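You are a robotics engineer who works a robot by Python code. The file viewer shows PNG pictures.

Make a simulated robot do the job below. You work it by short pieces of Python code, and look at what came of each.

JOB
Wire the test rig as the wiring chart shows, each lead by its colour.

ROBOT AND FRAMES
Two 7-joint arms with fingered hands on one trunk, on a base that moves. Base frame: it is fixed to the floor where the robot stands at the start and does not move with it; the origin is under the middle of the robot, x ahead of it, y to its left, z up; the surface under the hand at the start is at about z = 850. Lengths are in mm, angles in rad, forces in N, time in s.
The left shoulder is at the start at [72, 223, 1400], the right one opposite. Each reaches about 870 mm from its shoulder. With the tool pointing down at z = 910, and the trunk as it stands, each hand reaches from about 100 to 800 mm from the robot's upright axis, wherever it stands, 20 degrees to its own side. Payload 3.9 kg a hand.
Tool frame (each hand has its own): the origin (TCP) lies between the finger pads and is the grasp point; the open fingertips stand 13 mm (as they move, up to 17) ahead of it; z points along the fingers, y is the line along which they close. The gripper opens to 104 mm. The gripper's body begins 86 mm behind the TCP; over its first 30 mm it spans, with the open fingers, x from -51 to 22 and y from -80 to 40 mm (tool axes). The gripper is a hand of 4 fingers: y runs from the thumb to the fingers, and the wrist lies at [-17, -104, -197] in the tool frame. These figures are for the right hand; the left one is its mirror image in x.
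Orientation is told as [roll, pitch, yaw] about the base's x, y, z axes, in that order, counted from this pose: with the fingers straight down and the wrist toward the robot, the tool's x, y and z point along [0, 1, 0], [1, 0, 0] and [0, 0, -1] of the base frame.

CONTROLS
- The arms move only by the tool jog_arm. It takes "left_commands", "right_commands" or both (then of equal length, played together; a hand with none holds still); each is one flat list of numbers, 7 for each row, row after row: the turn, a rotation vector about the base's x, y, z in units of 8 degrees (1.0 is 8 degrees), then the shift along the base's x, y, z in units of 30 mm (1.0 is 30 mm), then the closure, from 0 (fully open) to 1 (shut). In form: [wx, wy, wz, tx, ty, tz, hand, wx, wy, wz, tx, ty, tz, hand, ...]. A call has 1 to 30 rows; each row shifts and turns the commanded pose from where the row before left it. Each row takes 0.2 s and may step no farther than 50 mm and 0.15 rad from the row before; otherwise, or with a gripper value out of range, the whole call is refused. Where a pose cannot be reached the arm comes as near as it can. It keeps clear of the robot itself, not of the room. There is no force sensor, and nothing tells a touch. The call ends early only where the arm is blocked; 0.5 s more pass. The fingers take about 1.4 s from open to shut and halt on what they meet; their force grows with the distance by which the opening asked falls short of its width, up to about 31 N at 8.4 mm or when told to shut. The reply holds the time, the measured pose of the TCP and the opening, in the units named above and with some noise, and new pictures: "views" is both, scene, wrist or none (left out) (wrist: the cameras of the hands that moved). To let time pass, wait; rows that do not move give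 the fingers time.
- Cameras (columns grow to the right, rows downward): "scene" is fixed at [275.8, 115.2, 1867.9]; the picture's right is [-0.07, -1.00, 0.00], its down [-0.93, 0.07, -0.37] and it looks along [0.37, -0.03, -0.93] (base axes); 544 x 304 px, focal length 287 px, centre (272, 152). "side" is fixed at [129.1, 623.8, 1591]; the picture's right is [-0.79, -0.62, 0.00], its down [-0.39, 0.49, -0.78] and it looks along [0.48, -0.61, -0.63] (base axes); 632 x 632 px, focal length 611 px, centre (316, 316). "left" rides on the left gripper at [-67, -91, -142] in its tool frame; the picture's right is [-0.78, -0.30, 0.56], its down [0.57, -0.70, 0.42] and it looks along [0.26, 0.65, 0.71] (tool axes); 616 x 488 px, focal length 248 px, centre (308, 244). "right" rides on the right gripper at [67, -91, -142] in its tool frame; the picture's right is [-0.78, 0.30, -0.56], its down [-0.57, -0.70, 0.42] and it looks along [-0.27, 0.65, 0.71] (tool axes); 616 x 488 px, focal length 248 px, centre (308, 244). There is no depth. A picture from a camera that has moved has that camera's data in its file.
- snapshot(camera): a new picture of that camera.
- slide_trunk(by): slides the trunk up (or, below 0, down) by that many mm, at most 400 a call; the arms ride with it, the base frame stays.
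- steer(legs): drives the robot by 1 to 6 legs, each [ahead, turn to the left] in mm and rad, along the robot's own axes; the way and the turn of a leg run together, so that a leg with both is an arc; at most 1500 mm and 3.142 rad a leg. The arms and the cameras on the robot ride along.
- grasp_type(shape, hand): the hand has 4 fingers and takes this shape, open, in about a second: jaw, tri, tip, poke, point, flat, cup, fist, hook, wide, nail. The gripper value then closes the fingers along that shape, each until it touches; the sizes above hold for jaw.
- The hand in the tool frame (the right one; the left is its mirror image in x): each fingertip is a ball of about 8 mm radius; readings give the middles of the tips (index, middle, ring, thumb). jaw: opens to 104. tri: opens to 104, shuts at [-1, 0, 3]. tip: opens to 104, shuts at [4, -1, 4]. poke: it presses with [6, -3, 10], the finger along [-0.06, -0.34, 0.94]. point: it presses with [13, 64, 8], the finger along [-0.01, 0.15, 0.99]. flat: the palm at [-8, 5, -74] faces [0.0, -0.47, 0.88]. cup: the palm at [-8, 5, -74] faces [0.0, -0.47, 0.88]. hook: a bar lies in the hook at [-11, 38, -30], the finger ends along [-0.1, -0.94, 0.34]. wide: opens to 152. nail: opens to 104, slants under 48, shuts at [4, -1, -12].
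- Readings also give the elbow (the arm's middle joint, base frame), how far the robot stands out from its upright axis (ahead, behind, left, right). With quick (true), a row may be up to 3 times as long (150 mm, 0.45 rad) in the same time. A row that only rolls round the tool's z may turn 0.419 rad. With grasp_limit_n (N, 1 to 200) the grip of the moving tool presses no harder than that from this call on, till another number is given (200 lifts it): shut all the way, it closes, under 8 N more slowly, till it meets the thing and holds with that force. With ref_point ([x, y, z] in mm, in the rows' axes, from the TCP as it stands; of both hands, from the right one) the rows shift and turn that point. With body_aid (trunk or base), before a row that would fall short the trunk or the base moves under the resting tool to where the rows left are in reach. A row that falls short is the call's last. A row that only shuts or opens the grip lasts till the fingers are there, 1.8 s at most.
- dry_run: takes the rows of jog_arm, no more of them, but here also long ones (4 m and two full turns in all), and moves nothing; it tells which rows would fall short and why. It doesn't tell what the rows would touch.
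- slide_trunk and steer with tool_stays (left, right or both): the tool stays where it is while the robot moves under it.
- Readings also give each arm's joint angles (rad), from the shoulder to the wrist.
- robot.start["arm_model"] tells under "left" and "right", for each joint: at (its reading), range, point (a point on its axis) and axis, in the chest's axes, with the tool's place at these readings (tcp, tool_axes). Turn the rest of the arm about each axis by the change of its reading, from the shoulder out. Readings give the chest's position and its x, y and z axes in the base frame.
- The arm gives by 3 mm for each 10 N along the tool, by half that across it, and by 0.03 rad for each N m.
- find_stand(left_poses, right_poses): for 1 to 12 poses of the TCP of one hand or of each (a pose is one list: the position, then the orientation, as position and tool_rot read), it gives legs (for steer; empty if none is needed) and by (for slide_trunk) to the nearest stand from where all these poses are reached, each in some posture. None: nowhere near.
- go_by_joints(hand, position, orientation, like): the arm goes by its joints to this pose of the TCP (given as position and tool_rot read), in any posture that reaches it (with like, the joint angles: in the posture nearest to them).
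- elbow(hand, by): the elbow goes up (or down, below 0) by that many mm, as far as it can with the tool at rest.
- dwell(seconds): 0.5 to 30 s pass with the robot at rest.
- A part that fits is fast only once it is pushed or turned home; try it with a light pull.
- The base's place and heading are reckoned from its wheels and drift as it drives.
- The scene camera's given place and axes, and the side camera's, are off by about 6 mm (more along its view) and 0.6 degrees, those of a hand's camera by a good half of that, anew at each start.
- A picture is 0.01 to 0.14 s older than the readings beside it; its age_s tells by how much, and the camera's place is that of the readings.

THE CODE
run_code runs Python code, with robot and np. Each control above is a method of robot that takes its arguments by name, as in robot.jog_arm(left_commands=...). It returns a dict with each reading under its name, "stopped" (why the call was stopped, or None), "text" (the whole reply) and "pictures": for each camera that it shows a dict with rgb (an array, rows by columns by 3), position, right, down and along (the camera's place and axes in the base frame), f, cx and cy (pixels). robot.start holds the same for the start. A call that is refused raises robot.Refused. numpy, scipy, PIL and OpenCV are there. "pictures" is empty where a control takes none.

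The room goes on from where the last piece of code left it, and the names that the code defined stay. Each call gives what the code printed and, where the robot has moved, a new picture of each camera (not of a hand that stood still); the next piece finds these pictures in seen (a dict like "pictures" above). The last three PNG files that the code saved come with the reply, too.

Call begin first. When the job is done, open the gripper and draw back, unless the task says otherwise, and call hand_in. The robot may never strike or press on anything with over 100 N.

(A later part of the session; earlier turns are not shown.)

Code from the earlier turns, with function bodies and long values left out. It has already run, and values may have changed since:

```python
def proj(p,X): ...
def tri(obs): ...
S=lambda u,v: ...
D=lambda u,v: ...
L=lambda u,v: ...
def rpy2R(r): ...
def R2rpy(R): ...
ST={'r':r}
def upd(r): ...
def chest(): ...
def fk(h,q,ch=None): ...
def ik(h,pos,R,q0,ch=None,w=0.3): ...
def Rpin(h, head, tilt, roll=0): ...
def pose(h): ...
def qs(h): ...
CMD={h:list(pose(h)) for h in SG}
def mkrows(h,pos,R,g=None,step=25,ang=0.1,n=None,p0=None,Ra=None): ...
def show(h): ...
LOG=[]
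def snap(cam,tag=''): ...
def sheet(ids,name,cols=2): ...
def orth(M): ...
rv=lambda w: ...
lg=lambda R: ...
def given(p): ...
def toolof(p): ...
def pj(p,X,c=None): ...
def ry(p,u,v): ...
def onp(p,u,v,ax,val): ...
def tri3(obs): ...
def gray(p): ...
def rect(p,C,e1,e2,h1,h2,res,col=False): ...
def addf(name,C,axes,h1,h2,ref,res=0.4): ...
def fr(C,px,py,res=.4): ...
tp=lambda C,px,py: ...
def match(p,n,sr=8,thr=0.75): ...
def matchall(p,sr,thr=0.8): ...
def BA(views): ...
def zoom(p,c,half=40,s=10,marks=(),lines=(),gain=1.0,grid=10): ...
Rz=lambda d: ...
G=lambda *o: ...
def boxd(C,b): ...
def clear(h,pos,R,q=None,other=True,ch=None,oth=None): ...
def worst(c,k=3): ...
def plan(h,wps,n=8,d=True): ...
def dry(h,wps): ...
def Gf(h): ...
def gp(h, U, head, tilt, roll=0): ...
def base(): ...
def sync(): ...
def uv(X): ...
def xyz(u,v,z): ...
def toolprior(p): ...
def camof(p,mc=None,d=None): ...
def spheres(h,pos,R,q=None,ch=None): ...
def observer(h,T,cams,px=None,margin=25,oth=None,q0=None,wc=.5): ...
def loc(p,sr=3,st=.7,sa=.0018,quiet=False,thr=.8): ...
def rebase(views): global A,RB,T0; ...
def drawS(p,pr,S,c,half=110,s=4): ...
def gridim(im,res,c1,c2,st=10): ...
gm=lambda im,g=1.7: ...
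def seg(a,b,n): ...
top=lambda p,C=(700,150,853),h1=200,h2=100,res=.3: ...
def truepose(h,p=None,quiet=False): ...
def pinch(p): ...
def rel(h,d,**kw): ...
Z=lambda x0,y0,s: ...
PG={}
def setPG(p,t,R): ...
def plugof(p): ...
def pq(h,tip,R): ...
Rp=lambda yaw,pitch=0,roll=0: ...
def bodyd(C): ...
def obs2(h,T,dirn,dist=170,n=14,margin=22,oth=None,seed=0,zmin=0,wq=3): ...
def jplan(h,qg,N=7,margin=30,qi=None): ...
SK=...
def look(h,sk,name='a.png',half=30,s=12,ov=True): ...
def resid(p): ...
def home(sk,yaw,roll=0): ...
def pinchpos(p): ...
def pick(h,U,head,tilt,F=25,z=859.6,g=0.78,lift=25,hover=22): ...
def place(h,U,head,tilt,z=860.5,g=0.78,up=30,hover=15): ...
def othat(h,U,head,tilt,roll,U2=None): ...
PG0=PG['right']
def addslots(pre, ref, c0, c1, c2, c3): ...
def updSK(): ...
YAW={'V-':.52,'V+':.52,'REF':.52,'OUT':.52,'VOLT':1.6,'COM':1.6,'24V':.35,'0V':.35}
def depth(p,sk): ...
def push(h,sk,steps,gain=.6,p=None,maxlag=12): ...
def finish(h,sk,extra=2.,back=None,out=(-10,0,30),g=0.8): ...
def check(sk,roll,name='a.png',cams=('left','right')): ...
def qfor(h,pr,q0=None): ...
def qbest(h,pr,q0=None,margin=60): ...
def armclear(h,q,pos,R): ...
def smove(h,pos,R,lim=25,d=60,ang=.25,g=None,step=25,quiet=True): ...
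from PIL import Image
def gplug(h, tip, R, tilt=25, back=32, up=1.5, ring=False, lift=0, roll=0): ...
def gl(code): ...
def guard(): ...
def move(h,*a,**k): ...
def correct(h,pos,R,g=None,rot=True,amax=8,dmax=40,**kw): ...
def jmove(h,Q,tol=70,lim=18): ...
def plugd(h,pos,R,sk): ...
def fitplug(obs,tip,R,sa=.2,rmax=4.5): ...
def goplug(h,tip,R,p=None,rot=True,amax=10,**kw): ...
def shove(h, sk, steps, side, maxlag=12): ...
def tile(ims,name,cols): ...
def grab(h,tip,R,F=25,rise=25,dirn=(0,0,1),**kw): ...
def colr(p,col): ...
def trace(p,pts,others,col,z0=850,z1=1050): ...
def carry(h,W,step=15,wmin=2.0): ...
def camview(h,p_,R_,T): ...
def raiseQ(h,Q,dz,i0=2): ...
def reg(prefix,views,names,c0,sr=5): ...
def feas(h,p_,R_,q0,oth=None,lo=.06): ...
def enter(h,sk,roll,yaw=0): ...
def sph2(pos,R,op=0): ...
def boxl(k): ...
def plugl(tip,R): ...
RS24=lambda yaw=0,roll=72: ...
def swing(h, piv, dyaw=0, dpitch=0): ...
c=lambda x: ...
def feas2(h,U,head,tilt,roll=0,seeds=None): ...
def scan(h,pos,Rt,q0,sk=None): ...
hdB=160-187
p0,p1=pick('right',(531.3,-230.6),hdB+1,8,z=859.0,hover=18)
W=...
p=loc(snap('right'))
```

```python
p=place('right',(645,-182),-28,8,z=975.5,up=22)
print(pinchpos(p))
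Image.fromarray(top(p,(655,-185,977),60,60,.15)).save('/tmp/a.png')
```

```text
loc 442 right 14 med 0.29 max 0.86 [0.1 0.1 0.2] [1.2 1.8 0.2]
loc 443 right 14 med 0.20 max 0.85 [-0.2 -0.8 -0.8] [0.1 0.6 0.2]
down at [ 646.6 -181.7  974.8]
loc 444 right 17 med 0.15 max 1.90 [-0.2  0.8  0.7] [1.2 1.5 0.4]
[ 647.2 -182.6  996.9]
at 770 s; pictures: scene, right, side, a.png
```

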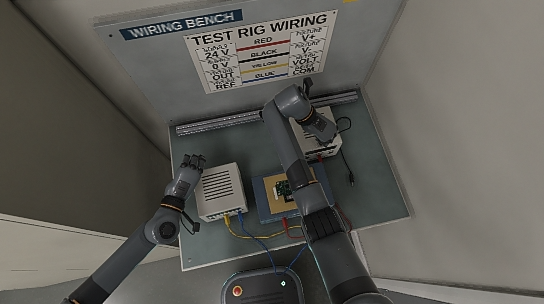

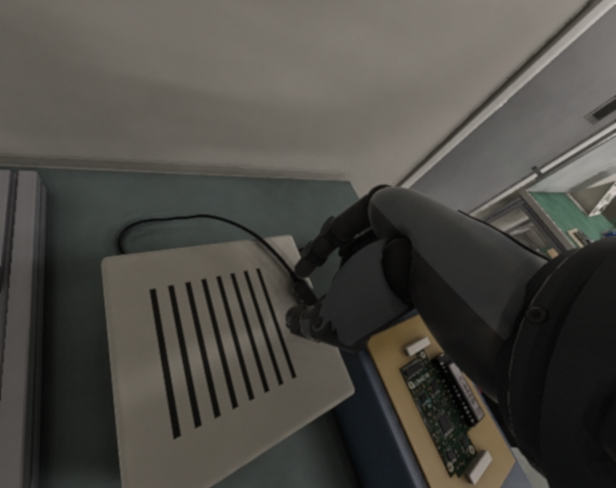

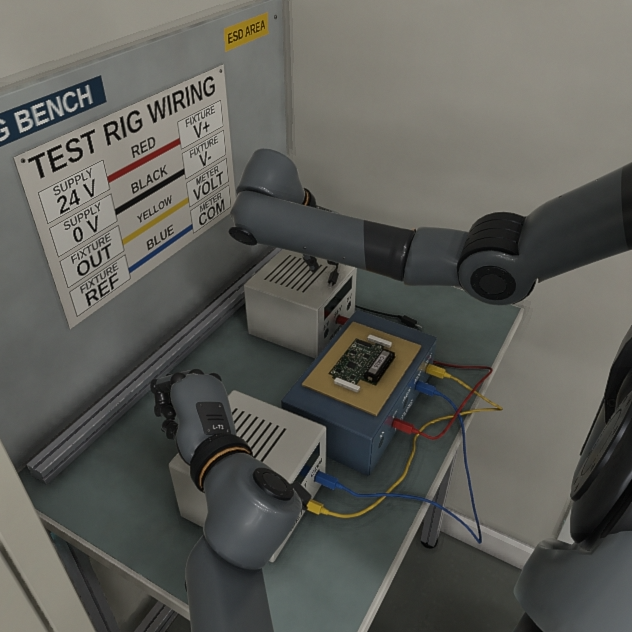

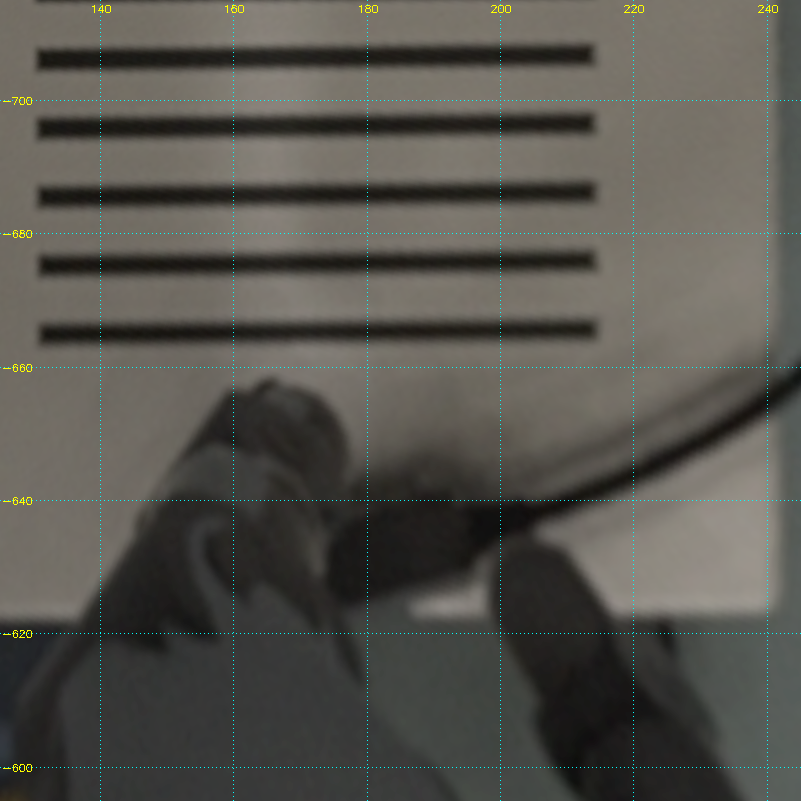

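```python
W=[gp('right',(645,-182,1030),-15,14,6),gp('right',(635,-182,1035),40,25,0),gp('right',(622,-192,1012),96,25,0)]
plan('right',W+[gp('right',(630,-182,974.2),96,25,0)])
```

```text
right q [0.56, 0.01, 0.02, 1.29, -0.52, -1.94, 2.09] e 0.0 elb [ 298.8  -55.1 1142.3] min clear [(29.7, 'sup', 0), (87.5, 'pcb', 29), (88.0, 'fix', 0)]
right q [0.14, 0.21, -0.09, 1.84, -0.18, -1.4, 1.36] e 0.0 elb [ 181.8 -118.  1095.8] min clear [(56.1, 'sup', 0), (99.1, 'pcb', 1), (103.8, 'fix', 1)]
right q [0.16, 0.54, 0.03, 1.71, 0.81, -1.23, 0.33] e 0.0 elb [ 180.2 -209.2 1133. ] min clear [(39.0, 'sup', 0), (78.8, 'fix', 1), (86.2, 'pcb', 1)]
right q [0.17, 0.5, -0.01, 1.62, 0.77, -1.15, 0.3] e 0.0 elb [ 184.3 -198.1 1127.4] min clear [(1.2, 'sup', 0), (49.7, 'fix', 1), (67.1, 'pcb', 1)]
every row is in reach
at 771 s; pictures: scene, side
```

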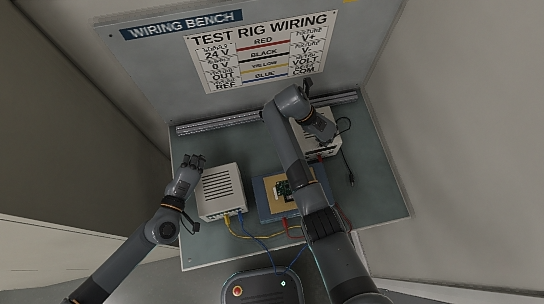

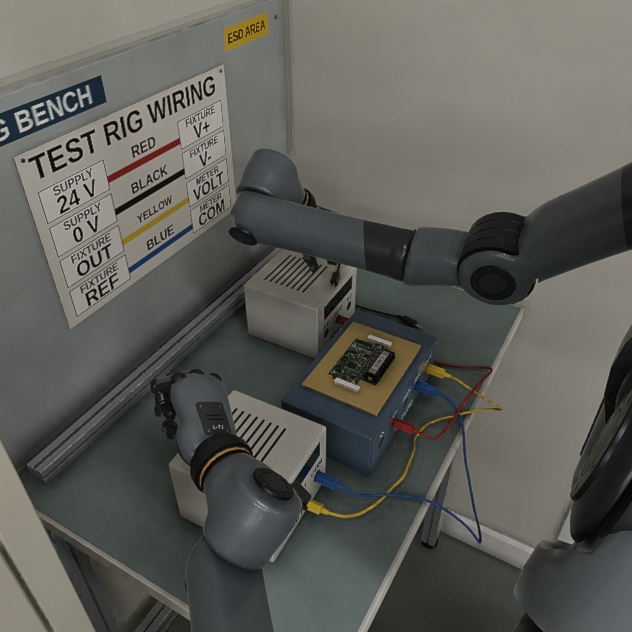

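```python
for w_ in W[:2]: smove('right',*w_)
smove('right',*gp('right',(616,-192,1010),96,25,0));show('right')
p=loc(snap('right'));print(pinchpos(p))
Image.fromarray(gm(top(p,(632,-182,977),45,45,.12),1.4)).save('/tmp/a.png')
```

```text
right uvz [ 619.9 -196.3 1009.3] err [ 3.5  1.4 -2.1] rot err [-0.2 -0.   0.6] w 22.4 elb [ 164.3 -251.5 1158.6] q [0.14, 0.716, -0.099, 1.733, 0.92, -1.101, 0.428] stop None
loc 445 right 11 med 0.09 max 0.39 [-0.3 -0.4 -0.4] [ 0.2 -0.4  0.8]
[ 618.9 -191.4 1007.1]
at 780 s; pictures: scene, right, side, a.png
```

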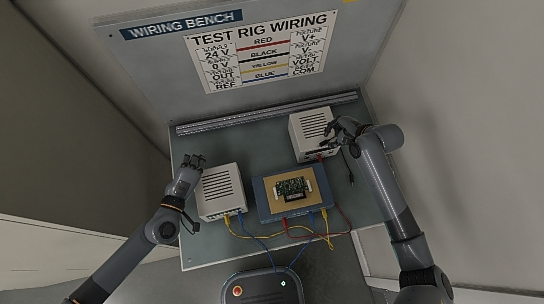

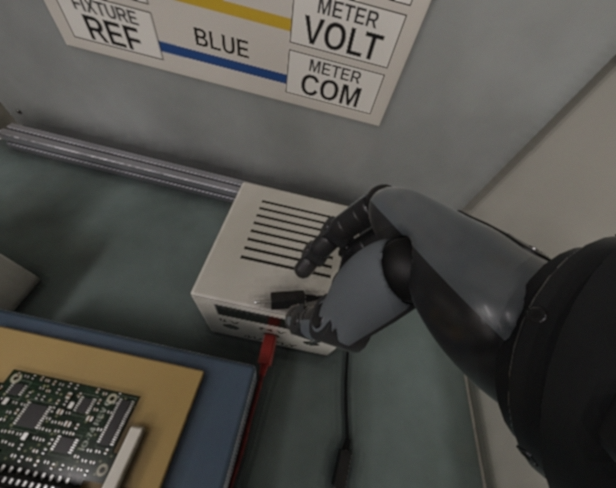

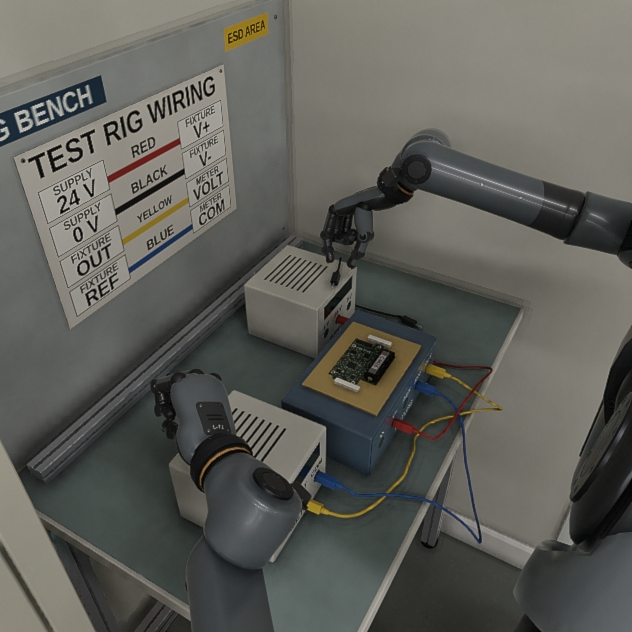

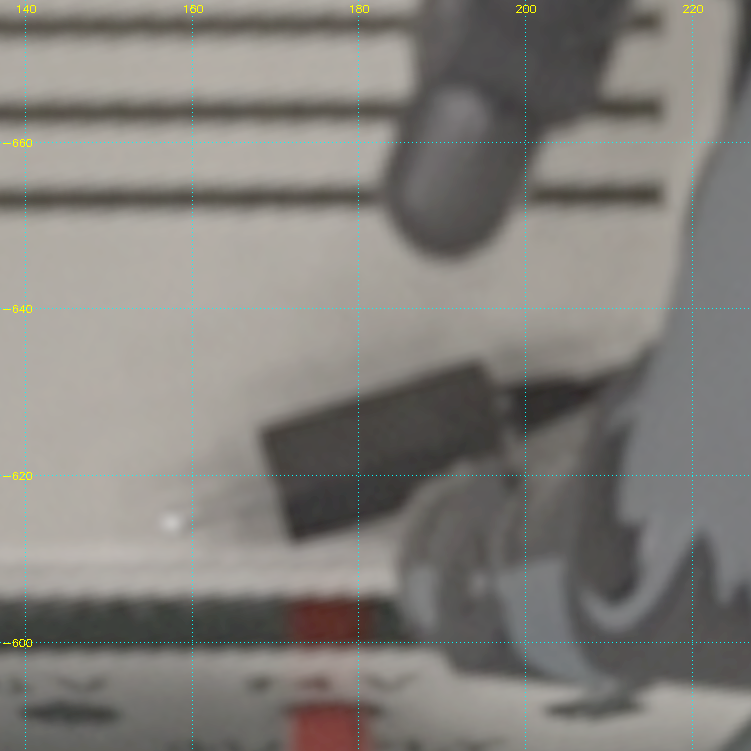

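```python
tB1=np.array([615.5,-156.3,971.]);RB1=Rp(107,0,0)
V=[p,LOG[444]]
tile([zoom(x,pj(x,tB1+RB1@[-26,0,0]),32,11,gain=2.0,grid=5) for x in V]+[zoom(x,pj(x,tB1+RB1@[-26,0,0]),32,11,gain=2.0,grid=5,lines=plugl(tB1,RB1)) for x in V],'/tmp/a.png',2)
```

```text
at 780 s; pictures: a.png
```

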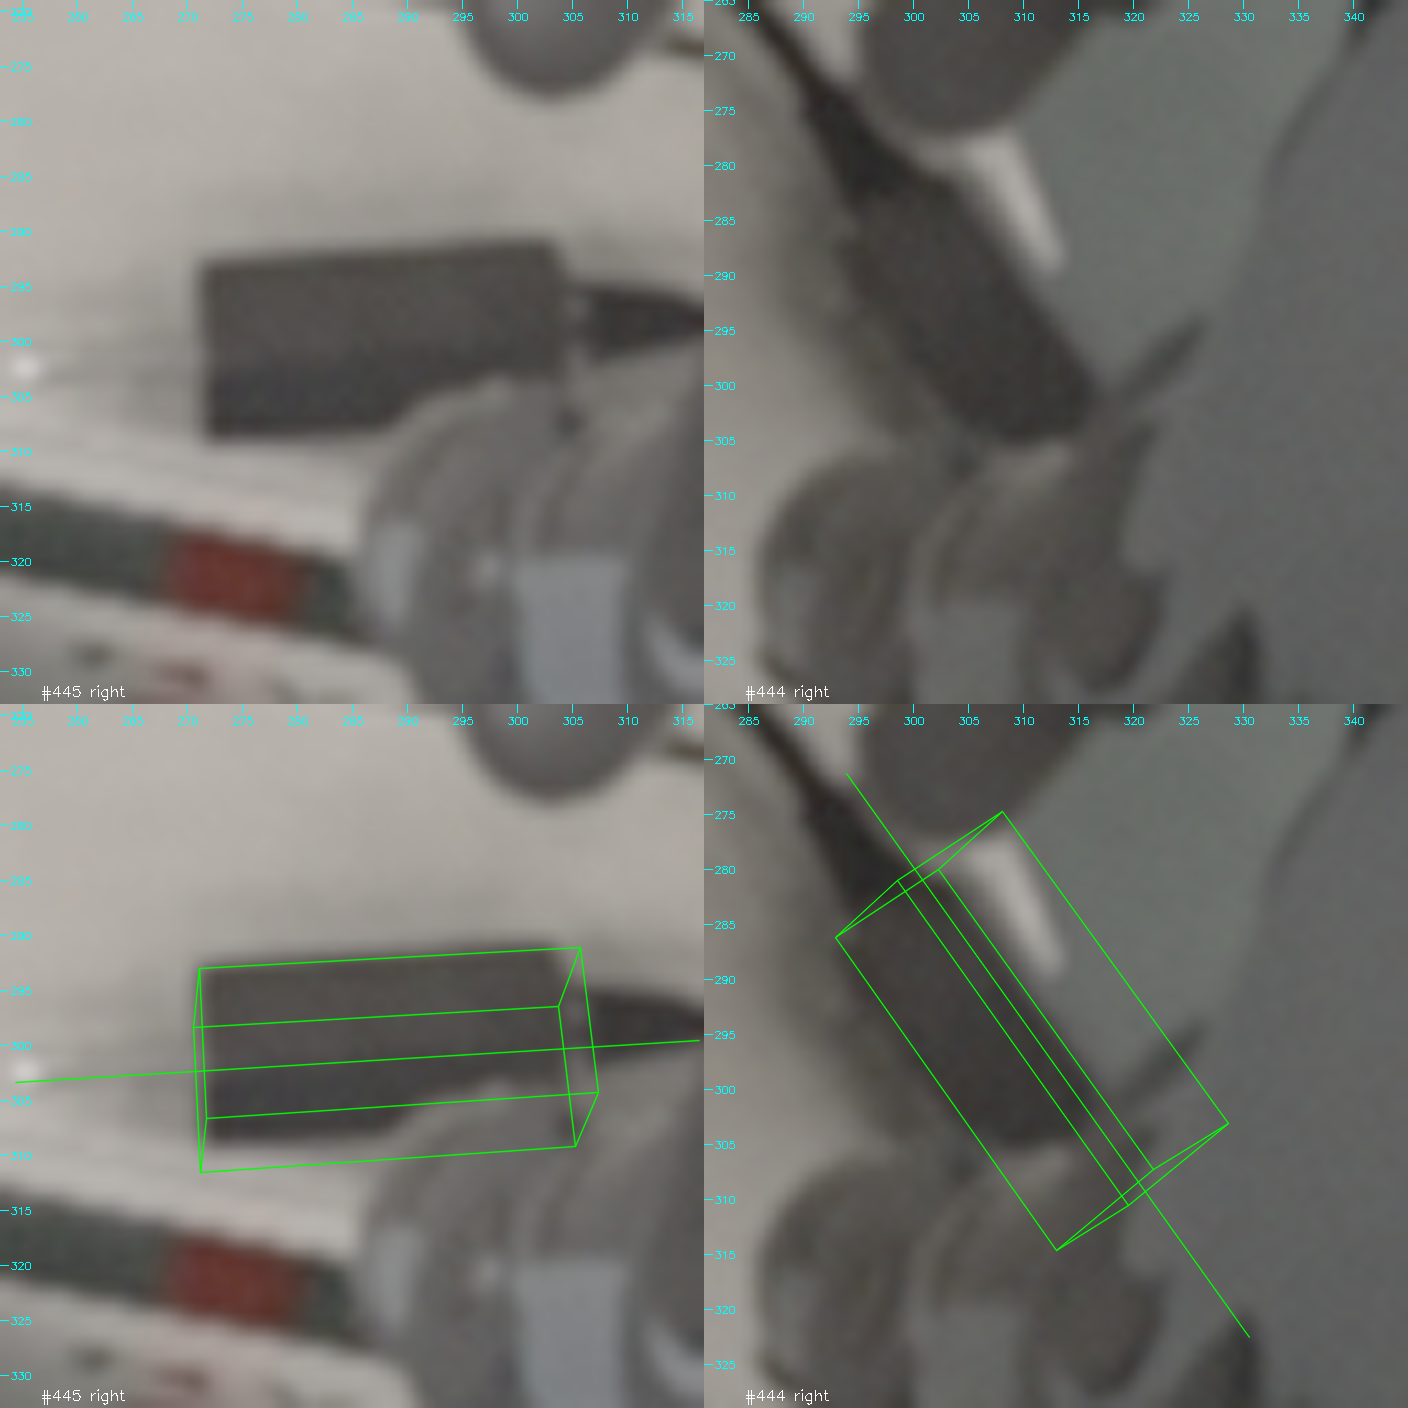

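```python
tB1=np.array([616.6,-156.2,971.])
correct('right',*gp('right',(626.2,-186.8,992),100,25),step=10,amax=8)
p=loc(snap('right'));print(pinchpos(p))
tile([zoom(p,pj(p,tB1+RB1@[-26,0,0]),32,11,gain=1.3,grid=5),zoom(p,pj(p,tB1+RB1@[-26,0,0]),32,11,gain=1.3,grid=5,lines=plugl(tB1,RB1))],'/tmp/a.png',2)
```

```text
loc 446 right 11 med 0.09 max 0.39 [-0.3 -0.4 -0.4] [ 0.2 -0.4  0.7]
correct [  7.6   4.6 -15.1] [0.2 0.1 3.4]
loc 447 right 9 med 0.07 max 0.52 [ 0.6  0.5 -0.4] [-0.  -1.   1.1]
[ 626.5 -186.   992.4]
at 781 s; pictures: scene, right, side, a.png
```

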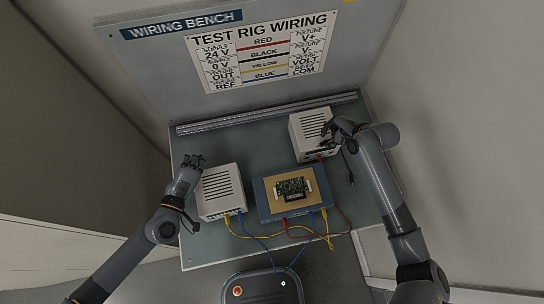

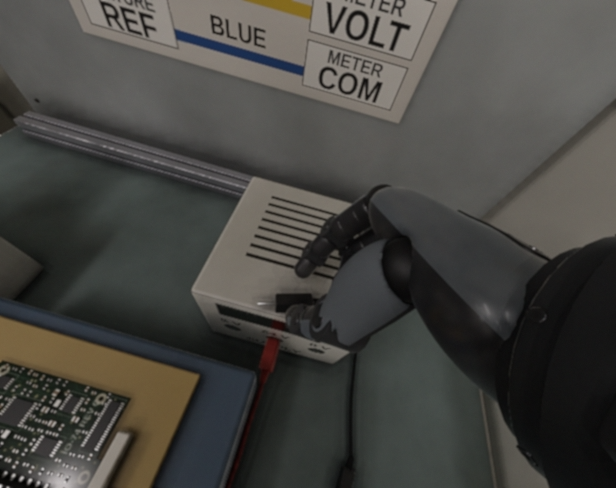

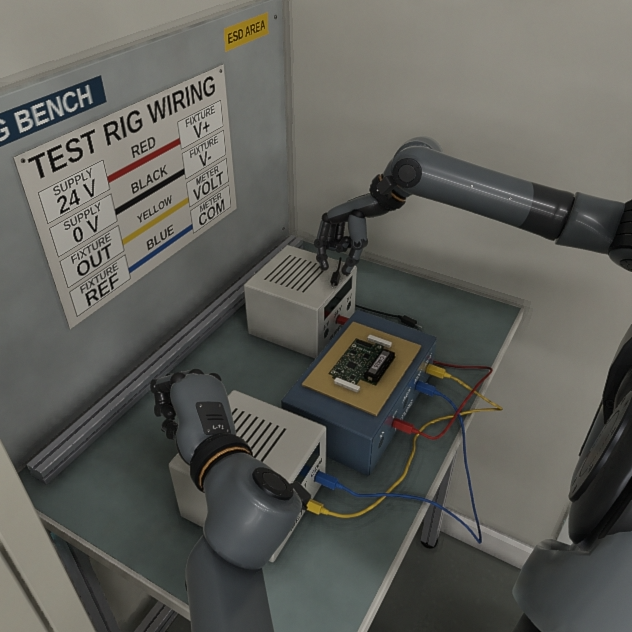

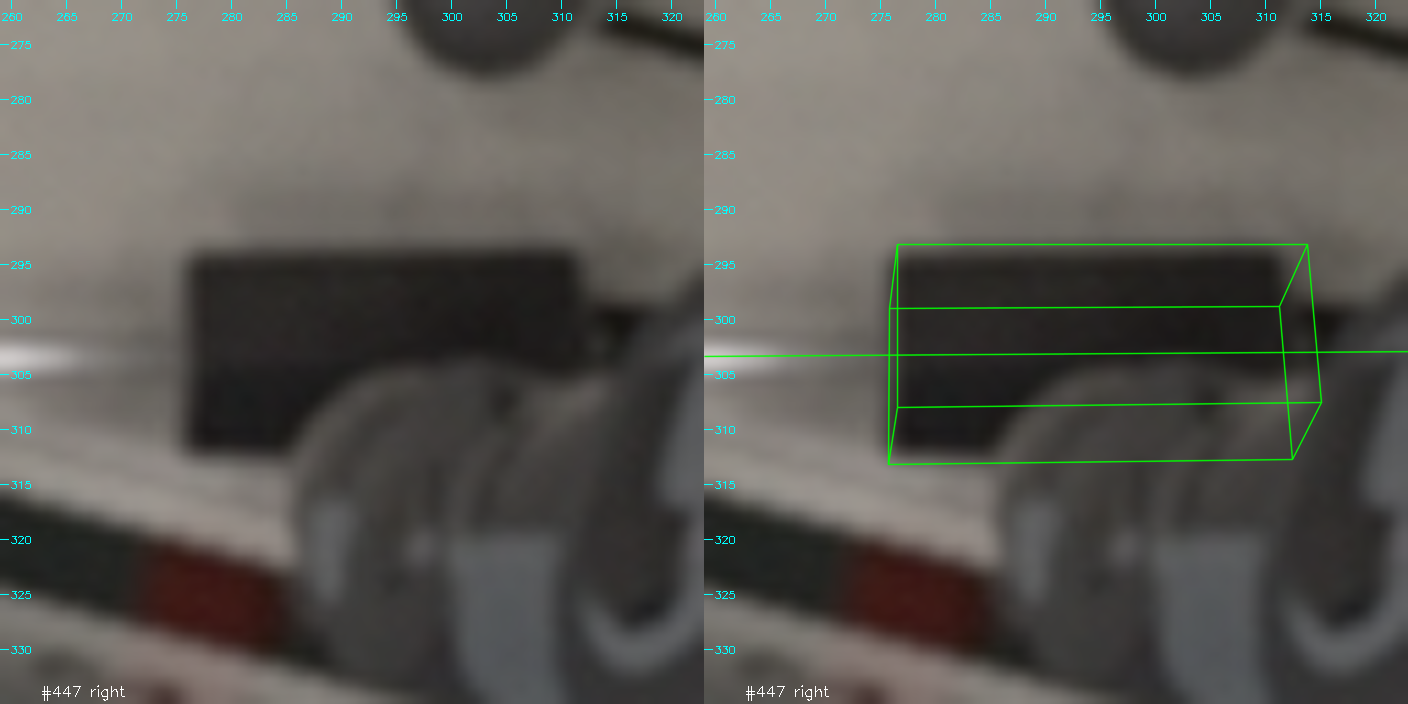

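```python
def pick2(h,U,z,F=25,lift=25):
    U=np.array([U[0],U[1],z])
    p=loc(snap(h),quiet=True);e=U-pinchpos(p)
    rel(h,np.r_[e[:2]*.7,e[2]+4],step=7,quiet=True)
    for k in range(3):
        p=loc(snap(h),quiet=True);e=U-pinchpos(p);print('err',-e,len(p.get('obs',{})))
        if e[2]>-.4 and np.abs(e[:2]).max()<1.2: break
        rel(h,np.r_[e[:2]*.6,min(e[2]*.85,0)],step=2,quiet=True)
    p0=loc(snap(h));print('at',pinchpos(p0))
    move(h,g=1.0,grasp_limit_n=5,quiet=True);w5=ST['r'][h+'_grip_width']
    move(h,g=1.0,grasp_limit_n=F,n=3,quiet=True);print('widths',w5,ST['r'][h+'_grip_width'])
    if lift: rel(h,(0,0,lift),step=7,quiet=True)
    p=loc(snap(h));print('lifted',pinchpos(p),ST['r'][h+'_grip_width'],ST['r'][h+'_fingertips'])
    return p0,p
p0,p1=pick2('right',(626.0,-186.5),973.8)
PG['right']=(PG0[0].copy(),PG0[1].copy());t,R=plugof(p1)
tile([zoom(p0,(295,290),40,8,gain=1.8),zoom(p1,(295,290),40,8,gain=1.8,lines=plugl(t,R))],'/tmp/a.png',2)
```

```text
err [ 0.  -1.4  3. ] 9
err [-0.1 -0.5  1.7] 9
err [0.5 0.1 0.6] 9
loc 452 right 9 med 0.09 max 0.72 [ 0.2  0.9 -0.3] [ 0.4 -0.3  0.2]
at [ 625.7 -186.7  975.2]
widths 9.5 5.5
loc 453 right 10 med 0.07 max 0.50 [0.6 0.  0.2] [-0.6 -2.   1.9]
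lifted [ 625.5 -186.7  997.2] 5.9 [[7.4, 9.5, 4.0], [-11.4, -1.6, -58.4], [-30.5, -4.8, -65.4], [0.7, -13.1, 2.9]]
at 788 s; pictures: scene, right, side, a.png
```

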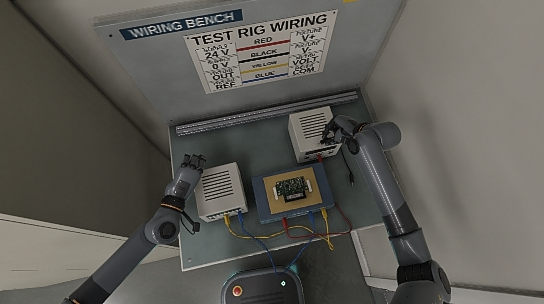

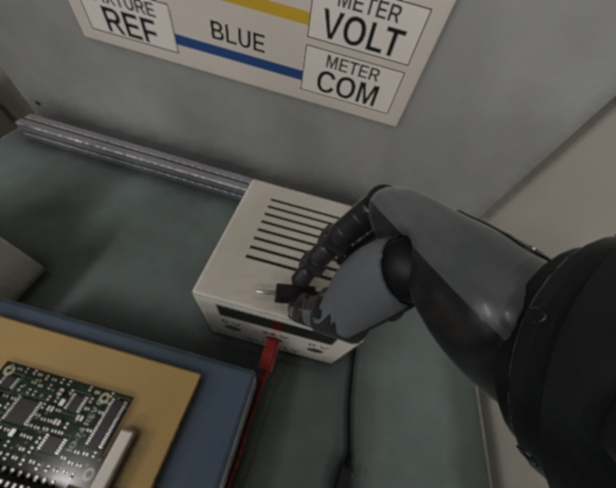

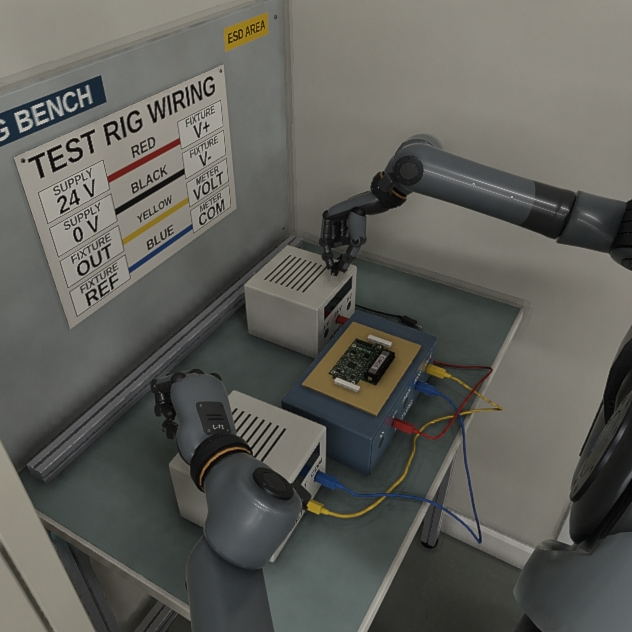

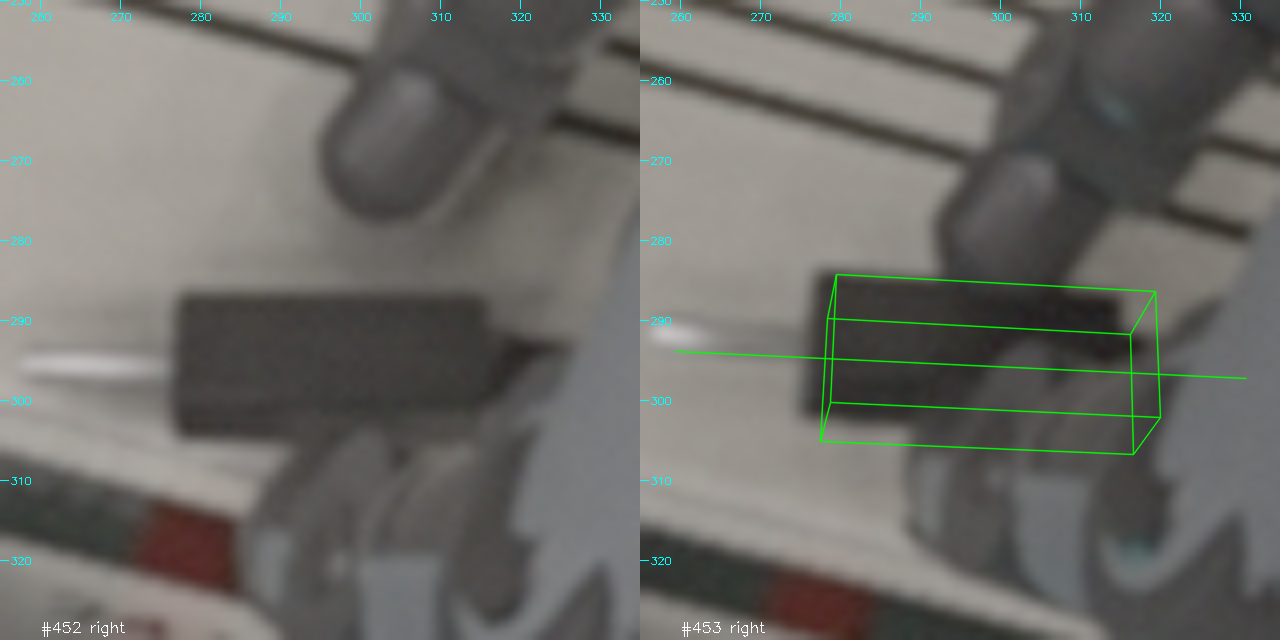

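```python
RV=lambda roll=6,yaw=0:Rp(YAW['V-']+yaw,0,roll)
W=[gp('right',(585,-205,1010),85,25),gp('right',(480,-205,1000),62,25),gp('right',(395,-165,985),42,25),gp('right',(372,-60,978),25,25,3),gp('right',(372,30,965),8,25,6),pq('right',SK['V-']+[-22,0,35],RV(7))]
plan('right',W+[pq('right',SK['V-']+[-17,0,0],RV(7)),pq('right',SK['V-']+[14,0,0],RV(7))])
for ro in(3,5,7,9): print(ro,plugd('right',*pq('right',SK['V-']+[14,0,0],RV(ro)),'V+'))
```

```text
right q [-0.03, 0.68, -0.03, 1.9, 0.74, -1.1, 0.65] e 0.0 elb [ 120.8 -239.9 1145.5] min clear [(28.9, 'sup', 0), (67.7, 'fix', 1), (76.9, 'pcb', 1)]
right q [-0.43, 0.46, 0.01, 2.25, 0.27, -1.12, 1.02] e 0.0 elb [   4.6 -173.8 1127.2] min clear [(43.5, 'sup', 0), (63.3, 'fix', 1), (73.2, 'pcb', 1)]
right q [-0.75, 0.16, -0.19, 2.4, -0.3, -1.08, 1.31] e 0.0 elb [ -74.2  -64.6 1143.9] min clear [(46.1, 'fix', 0), (49.8, 'pcb', 1), (122.2, 'sup', 3)]
right q [-0.88, -0.1, -0.6, 2.32, -0.9, -1.17, 1.71] e 0.0 elb [ -81.8   28.3 1165.2] min clear [(42.7, 'pcb', 0), (46.6, 'fix', 0), (119.2, 'table', 0)]
right q [-0.9, -0.29, -0.82, 2.07, -1.22, -1.34, 2.13] e 0.0 elb [ -56.8   84.1 1174.6] min clear [(51.5, 'fix', 0), (55.3, 'pcb', 0), (105.5, 'table', 0)]
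right q [-0.82, -0.38, -0.76, 1.94, -1.15, -1.43, 2.32] e 0.0 elb [ -30.2   98.9 1166.6] min clear [(43.8, 'fix', 1), (56.6, 'pcb', 0), (70.9, 'table', 0)]
right q [-0.77, -0.38, -0.69, 1.84, -1.13, -1.37, 2.38] e 0.0 elb [ -21.3   94.2 1158. ] min clear [(35.9, 'table', 0), (38.8, 'fix', 1), (52.9, 'pcb', 1)]
right q [-0.62, -0.38, -0.64, 1.78, -1.07, -1.44, 2.37] e 0.0 elb [   7.6   84.7 1138.1] min clear [(7.8, 'fix', 1), (22.1, 'pcb', 0), (35.9, 'table', 0)]
every row is in reach
3 (3.2, 3)
5 (2.5, 3)
7 (1.8, 3)
9 (0.8, 4)
at 788 s; pictures: scene, side
```

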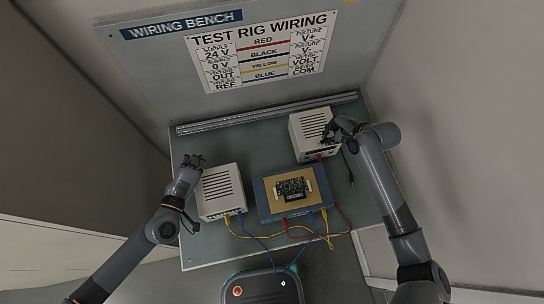

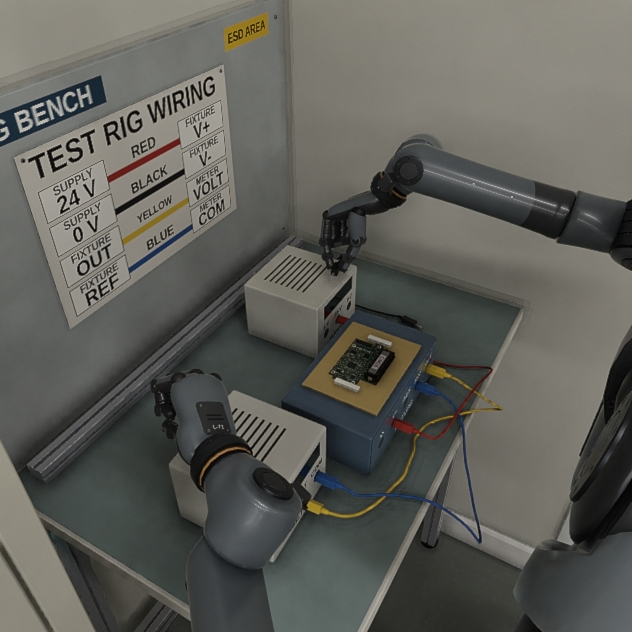

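```python
carry('right',W[:3])
```

```text
w 6.1 index [6.8, 8.3, 3.6] thumb [0.8, -12.6, 2.4]
w 6.1 index [6.8, 8.3, 3.6] thumb [0.8, -12.6, 2.4]
w 6.1 index [6.8, 8.3, 3.6] thumb [0.8, -12.6, 2.4]
right uvz [ 393.  -167.6  985.1] err [ 1.9  0.9 -1.3] rot err [-0.3  0.1  0.5] w 6.1 elb [ -74.4  -82.7 1146.3] q [-0.735, 0.223, -0.202, 2.393, -0.288, -1.082, 1.367] stop None
at 795 s; pictures: scene, right, side
```

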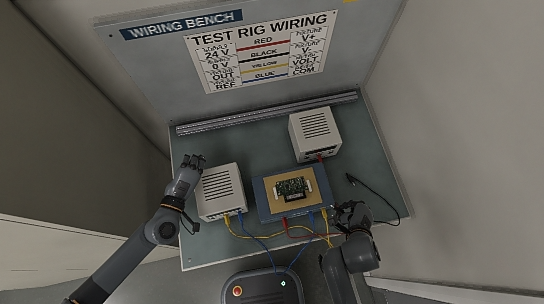

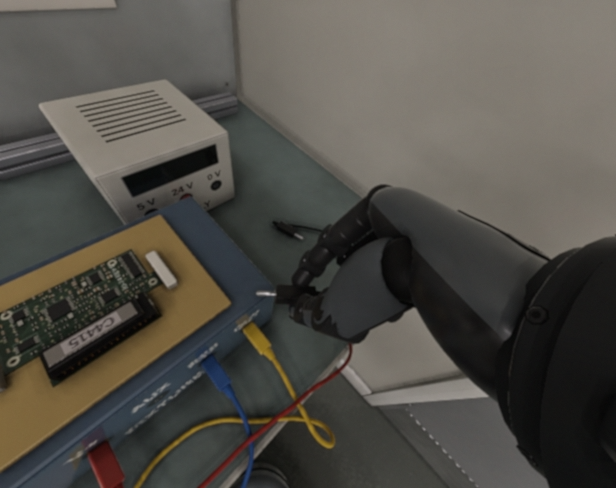

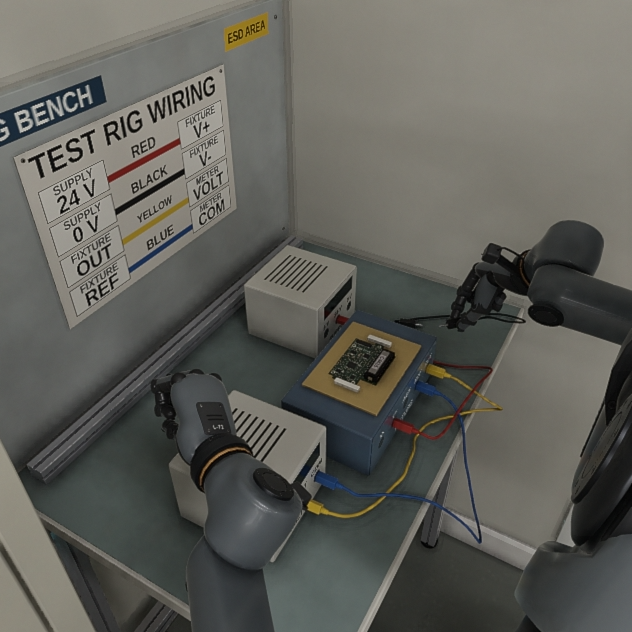

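```python
p=loc(snap('right'));s_=snap('side');sc_=snap('scene')
tile([zoom(p,(300,230),45,8,gain=1.8),zoom(s_,(420,322),45,8,gain=1.8),zoom(sc_,(370,195),45,8,gain=1.8)],'/tmp/a.png',2)
```

```text
loc 454 right 24 med 0.06 max 0.45 [-0.4  0.4 -0.8] [-0.4  0.7  0. ]
at 795 s; pictures: a.png
```

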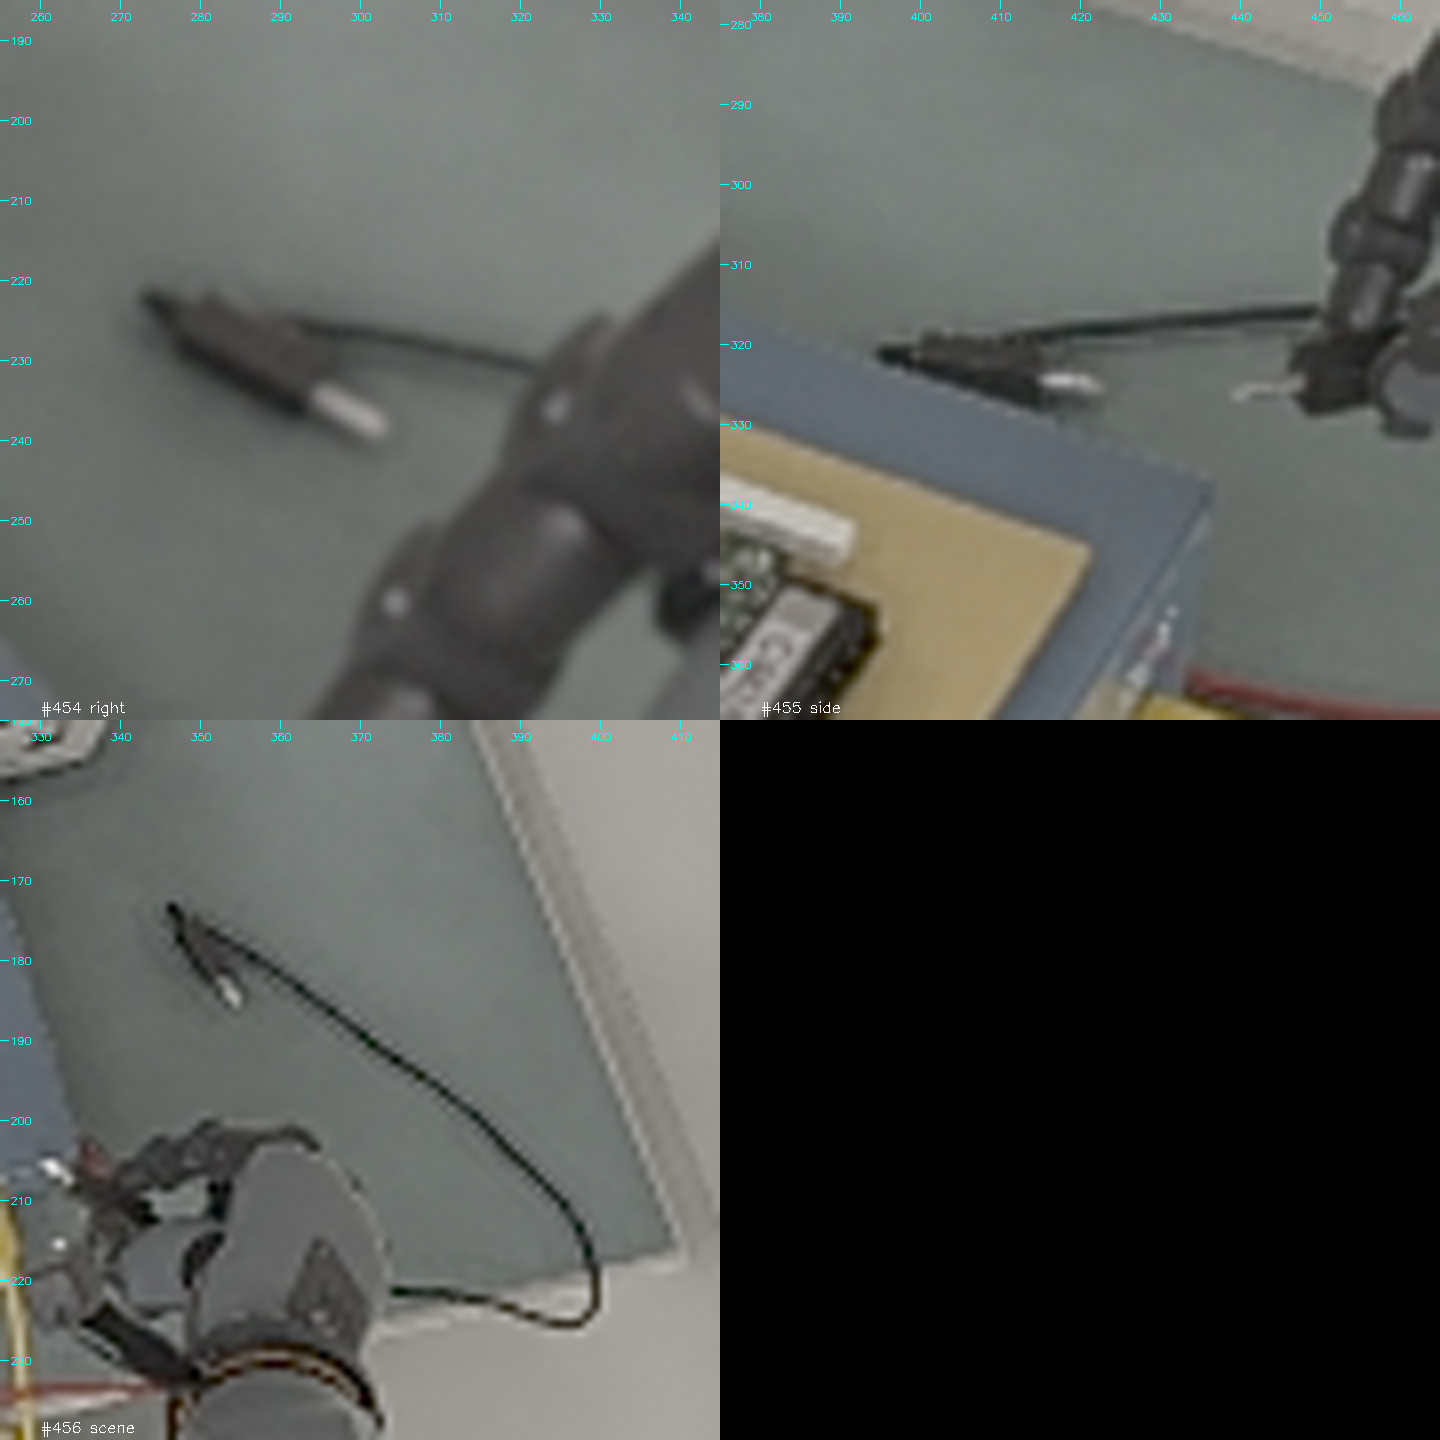

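```python
W=[gp('right',(372,-60,978),25,25,3),gp('right',(372,30,965),8,25,6),pq('right',SK['V-']+[-22,0,35],RV(6))]
for ro in(0,3): print(ro);dry('right',W+[pq('right',SK['V-']+[-17,0,0],RV(ro)),pq('right',SK['V-']+[14,0,0],RV(ro))])
carry('right',W)
print(worst(clear('right',*pose('right'),qs('right'))))
```

```text
0
every row is in reach
3
every row is in reach
w 6.1 index [6.8, 8.3, 3.6] thumb [0.8, -12.6, 2.4]
w 6.1 index [6.8, 8.3, 3.6] thumb [0.8, -12.6, 2.4]
w 6.1 index [6.8, 8.3, 3.6] thumb [-1.3, -12.9, 3.1]
right uvz [372.5  45.4 931.4] err [ 3.8  1.4 -2. ] rot err [0.  0.4 0.6] w 6.1 elb [  -2.   -15.3 1106. ] q [-0.485, -0.024, -0.855, 1.969, -0.826, -1.773, 2.548] stop None
[(40.0, 'fix', 1), (54.0, 'pcb', 0), (69.1, 'table', 0)]
at 801 s; pictures: scene, right, side
```

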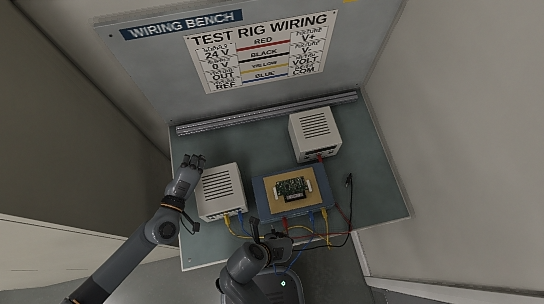

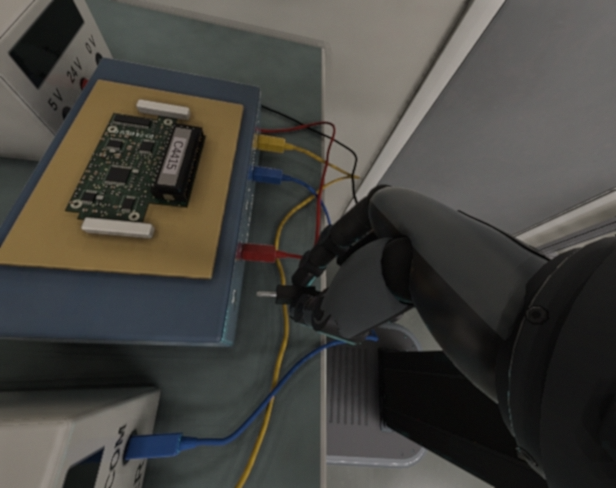

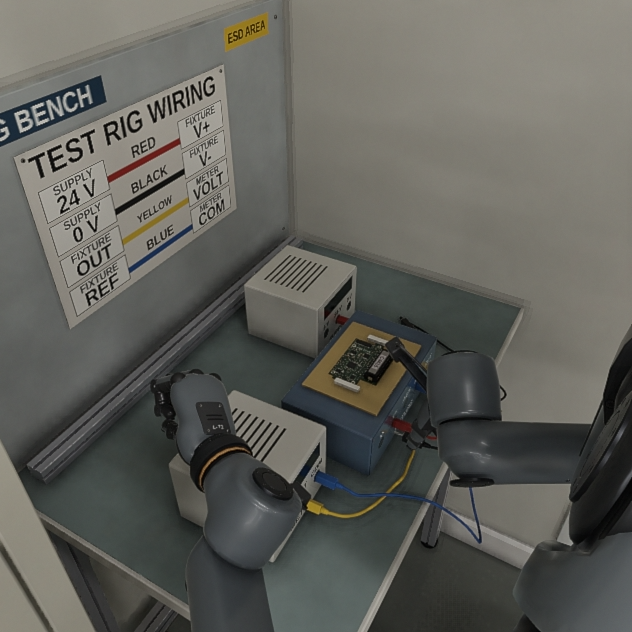

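```python
goplug('right',SK['V-']+[-18,0,8],RV(3))
S1=spheres('right',*CMD['right'],qs('right'))
pos,Rt=pq('right',SK['V-']+[18,4,0],RV(3));S2=spheres('right',pos,Rt,ik('right',pos,Rt,qs('right'))[0])
othV=(np.vstack([S1[0],S2[0]]),np.r_[S1[1],S2[1]])
O2=obs2('left',SK['V-']+[-12,0,0],(-.5,1,.42),oth=othV,zmin=990,n=12)
```

```text
loc 457 right 15 med 0.20 max 1.30 [-0.8 -0.  -0.3] [ 1.  -1.3  0.8]
step [  1.8   0.  -24.5] [-3.1 -0.3 -0.6]
0 cost 31 cam [350. 246. 962.] px [515.  76.] tcp [ 507.  165. 1004.] toolz [ 0.9 -0.3 -0.4] q [0.28, 0.97, -1.24, 1.84, -1.84, -0.64, 1.73] [(21.6, 'met', 12), (21.8, 'arm', 34), (88.1, 'table', 38)]
1 cost 37 cam [345. 247. 985.] px [515.  78.] tcp [ 509.  173. 1003.] toolz [ 0.8 -0.2 -0.5] q [0.08, 0.92, -1.01, 1.92, -1.69, -0.42, 1.54] [(21.7, 'met', 1), (21.8, 'arm', 34), (92.8, 'fix', 3)]
2 cost 37 cam [353. 252. 965.] px [508.  91.] tcp [ 505.  162. 1004.] toolz [ 0.9 -0.3 -0.4] q [-0.03, 0.85, -0.78, 1.9, -2.47, -0.3, 2.2] [(21.8, 'met', 12), (21.9, 'arm', 9), (86.6, 'fix', 0)]
3 cost 47 cam [345. 248. 993.] px [505.  66.] tcp [ 512.  178. 1003.] toolz [ 0.8 -0.1 -0.5] q [0.29, 1.01, -1.27, 1.96, -1.39, -0.6, 1.35] [(21.9, 'arm', 34), (22.2, 'met', 1), (94.5, 'fix', 3)]
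at 803 s; pictures: scene, right, side
```

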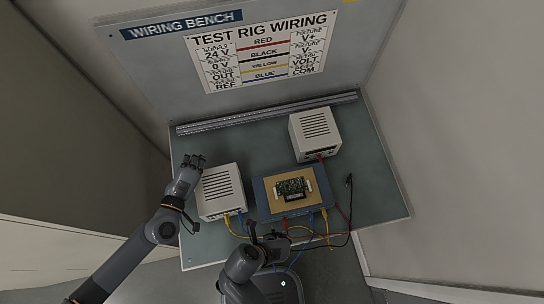

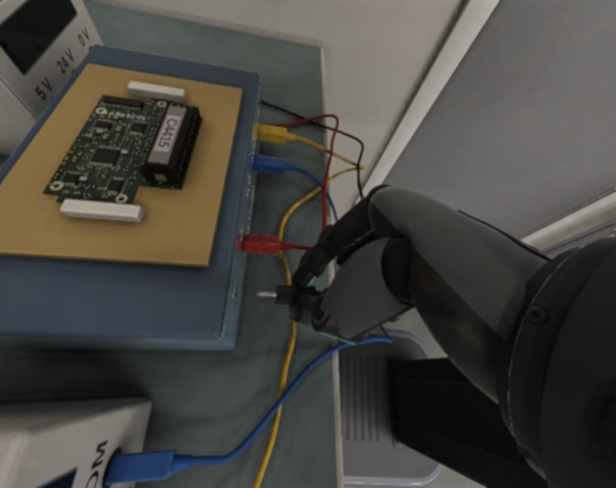

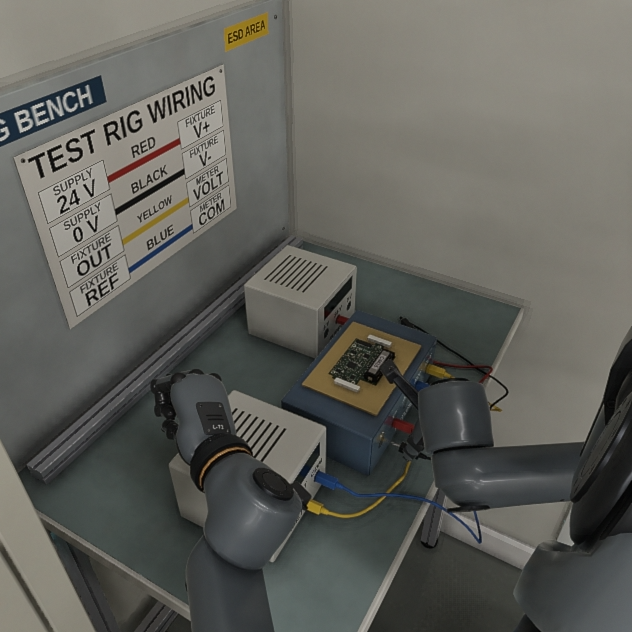

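```python
Q5=jplan('left',O2[1][2].copy(),N=4,margin=28)
```

```text
[ 612.  220. 1027.] elb [ 221.  587. 1171.] [(37.7, 'met', 38), (54.9, 'cab', 43)]
  [ 588.  206. 1021.] elb [ 217.  590. 1173.] [(38.0, 'met', 1), (69.3, 'cab', 43)]
  [ 563.  194. 1016.] elb [ 213.  593. 1175.] [(33.1, 'met', 1), (76.7, 'arm', 37)]
  [ 537.  183. 1010.] elb [ 209.  596. 1177.] [(28.0, 'met', 1), (62.6, 'arm', 10)]
  [ 509.  173. 1003.] elb [ 204.  599. 1179.] [(21.7, 'met', 1), (40.9, 'arm', 10)]
every row is in reach
at 803 s; pictures: scene, side
```

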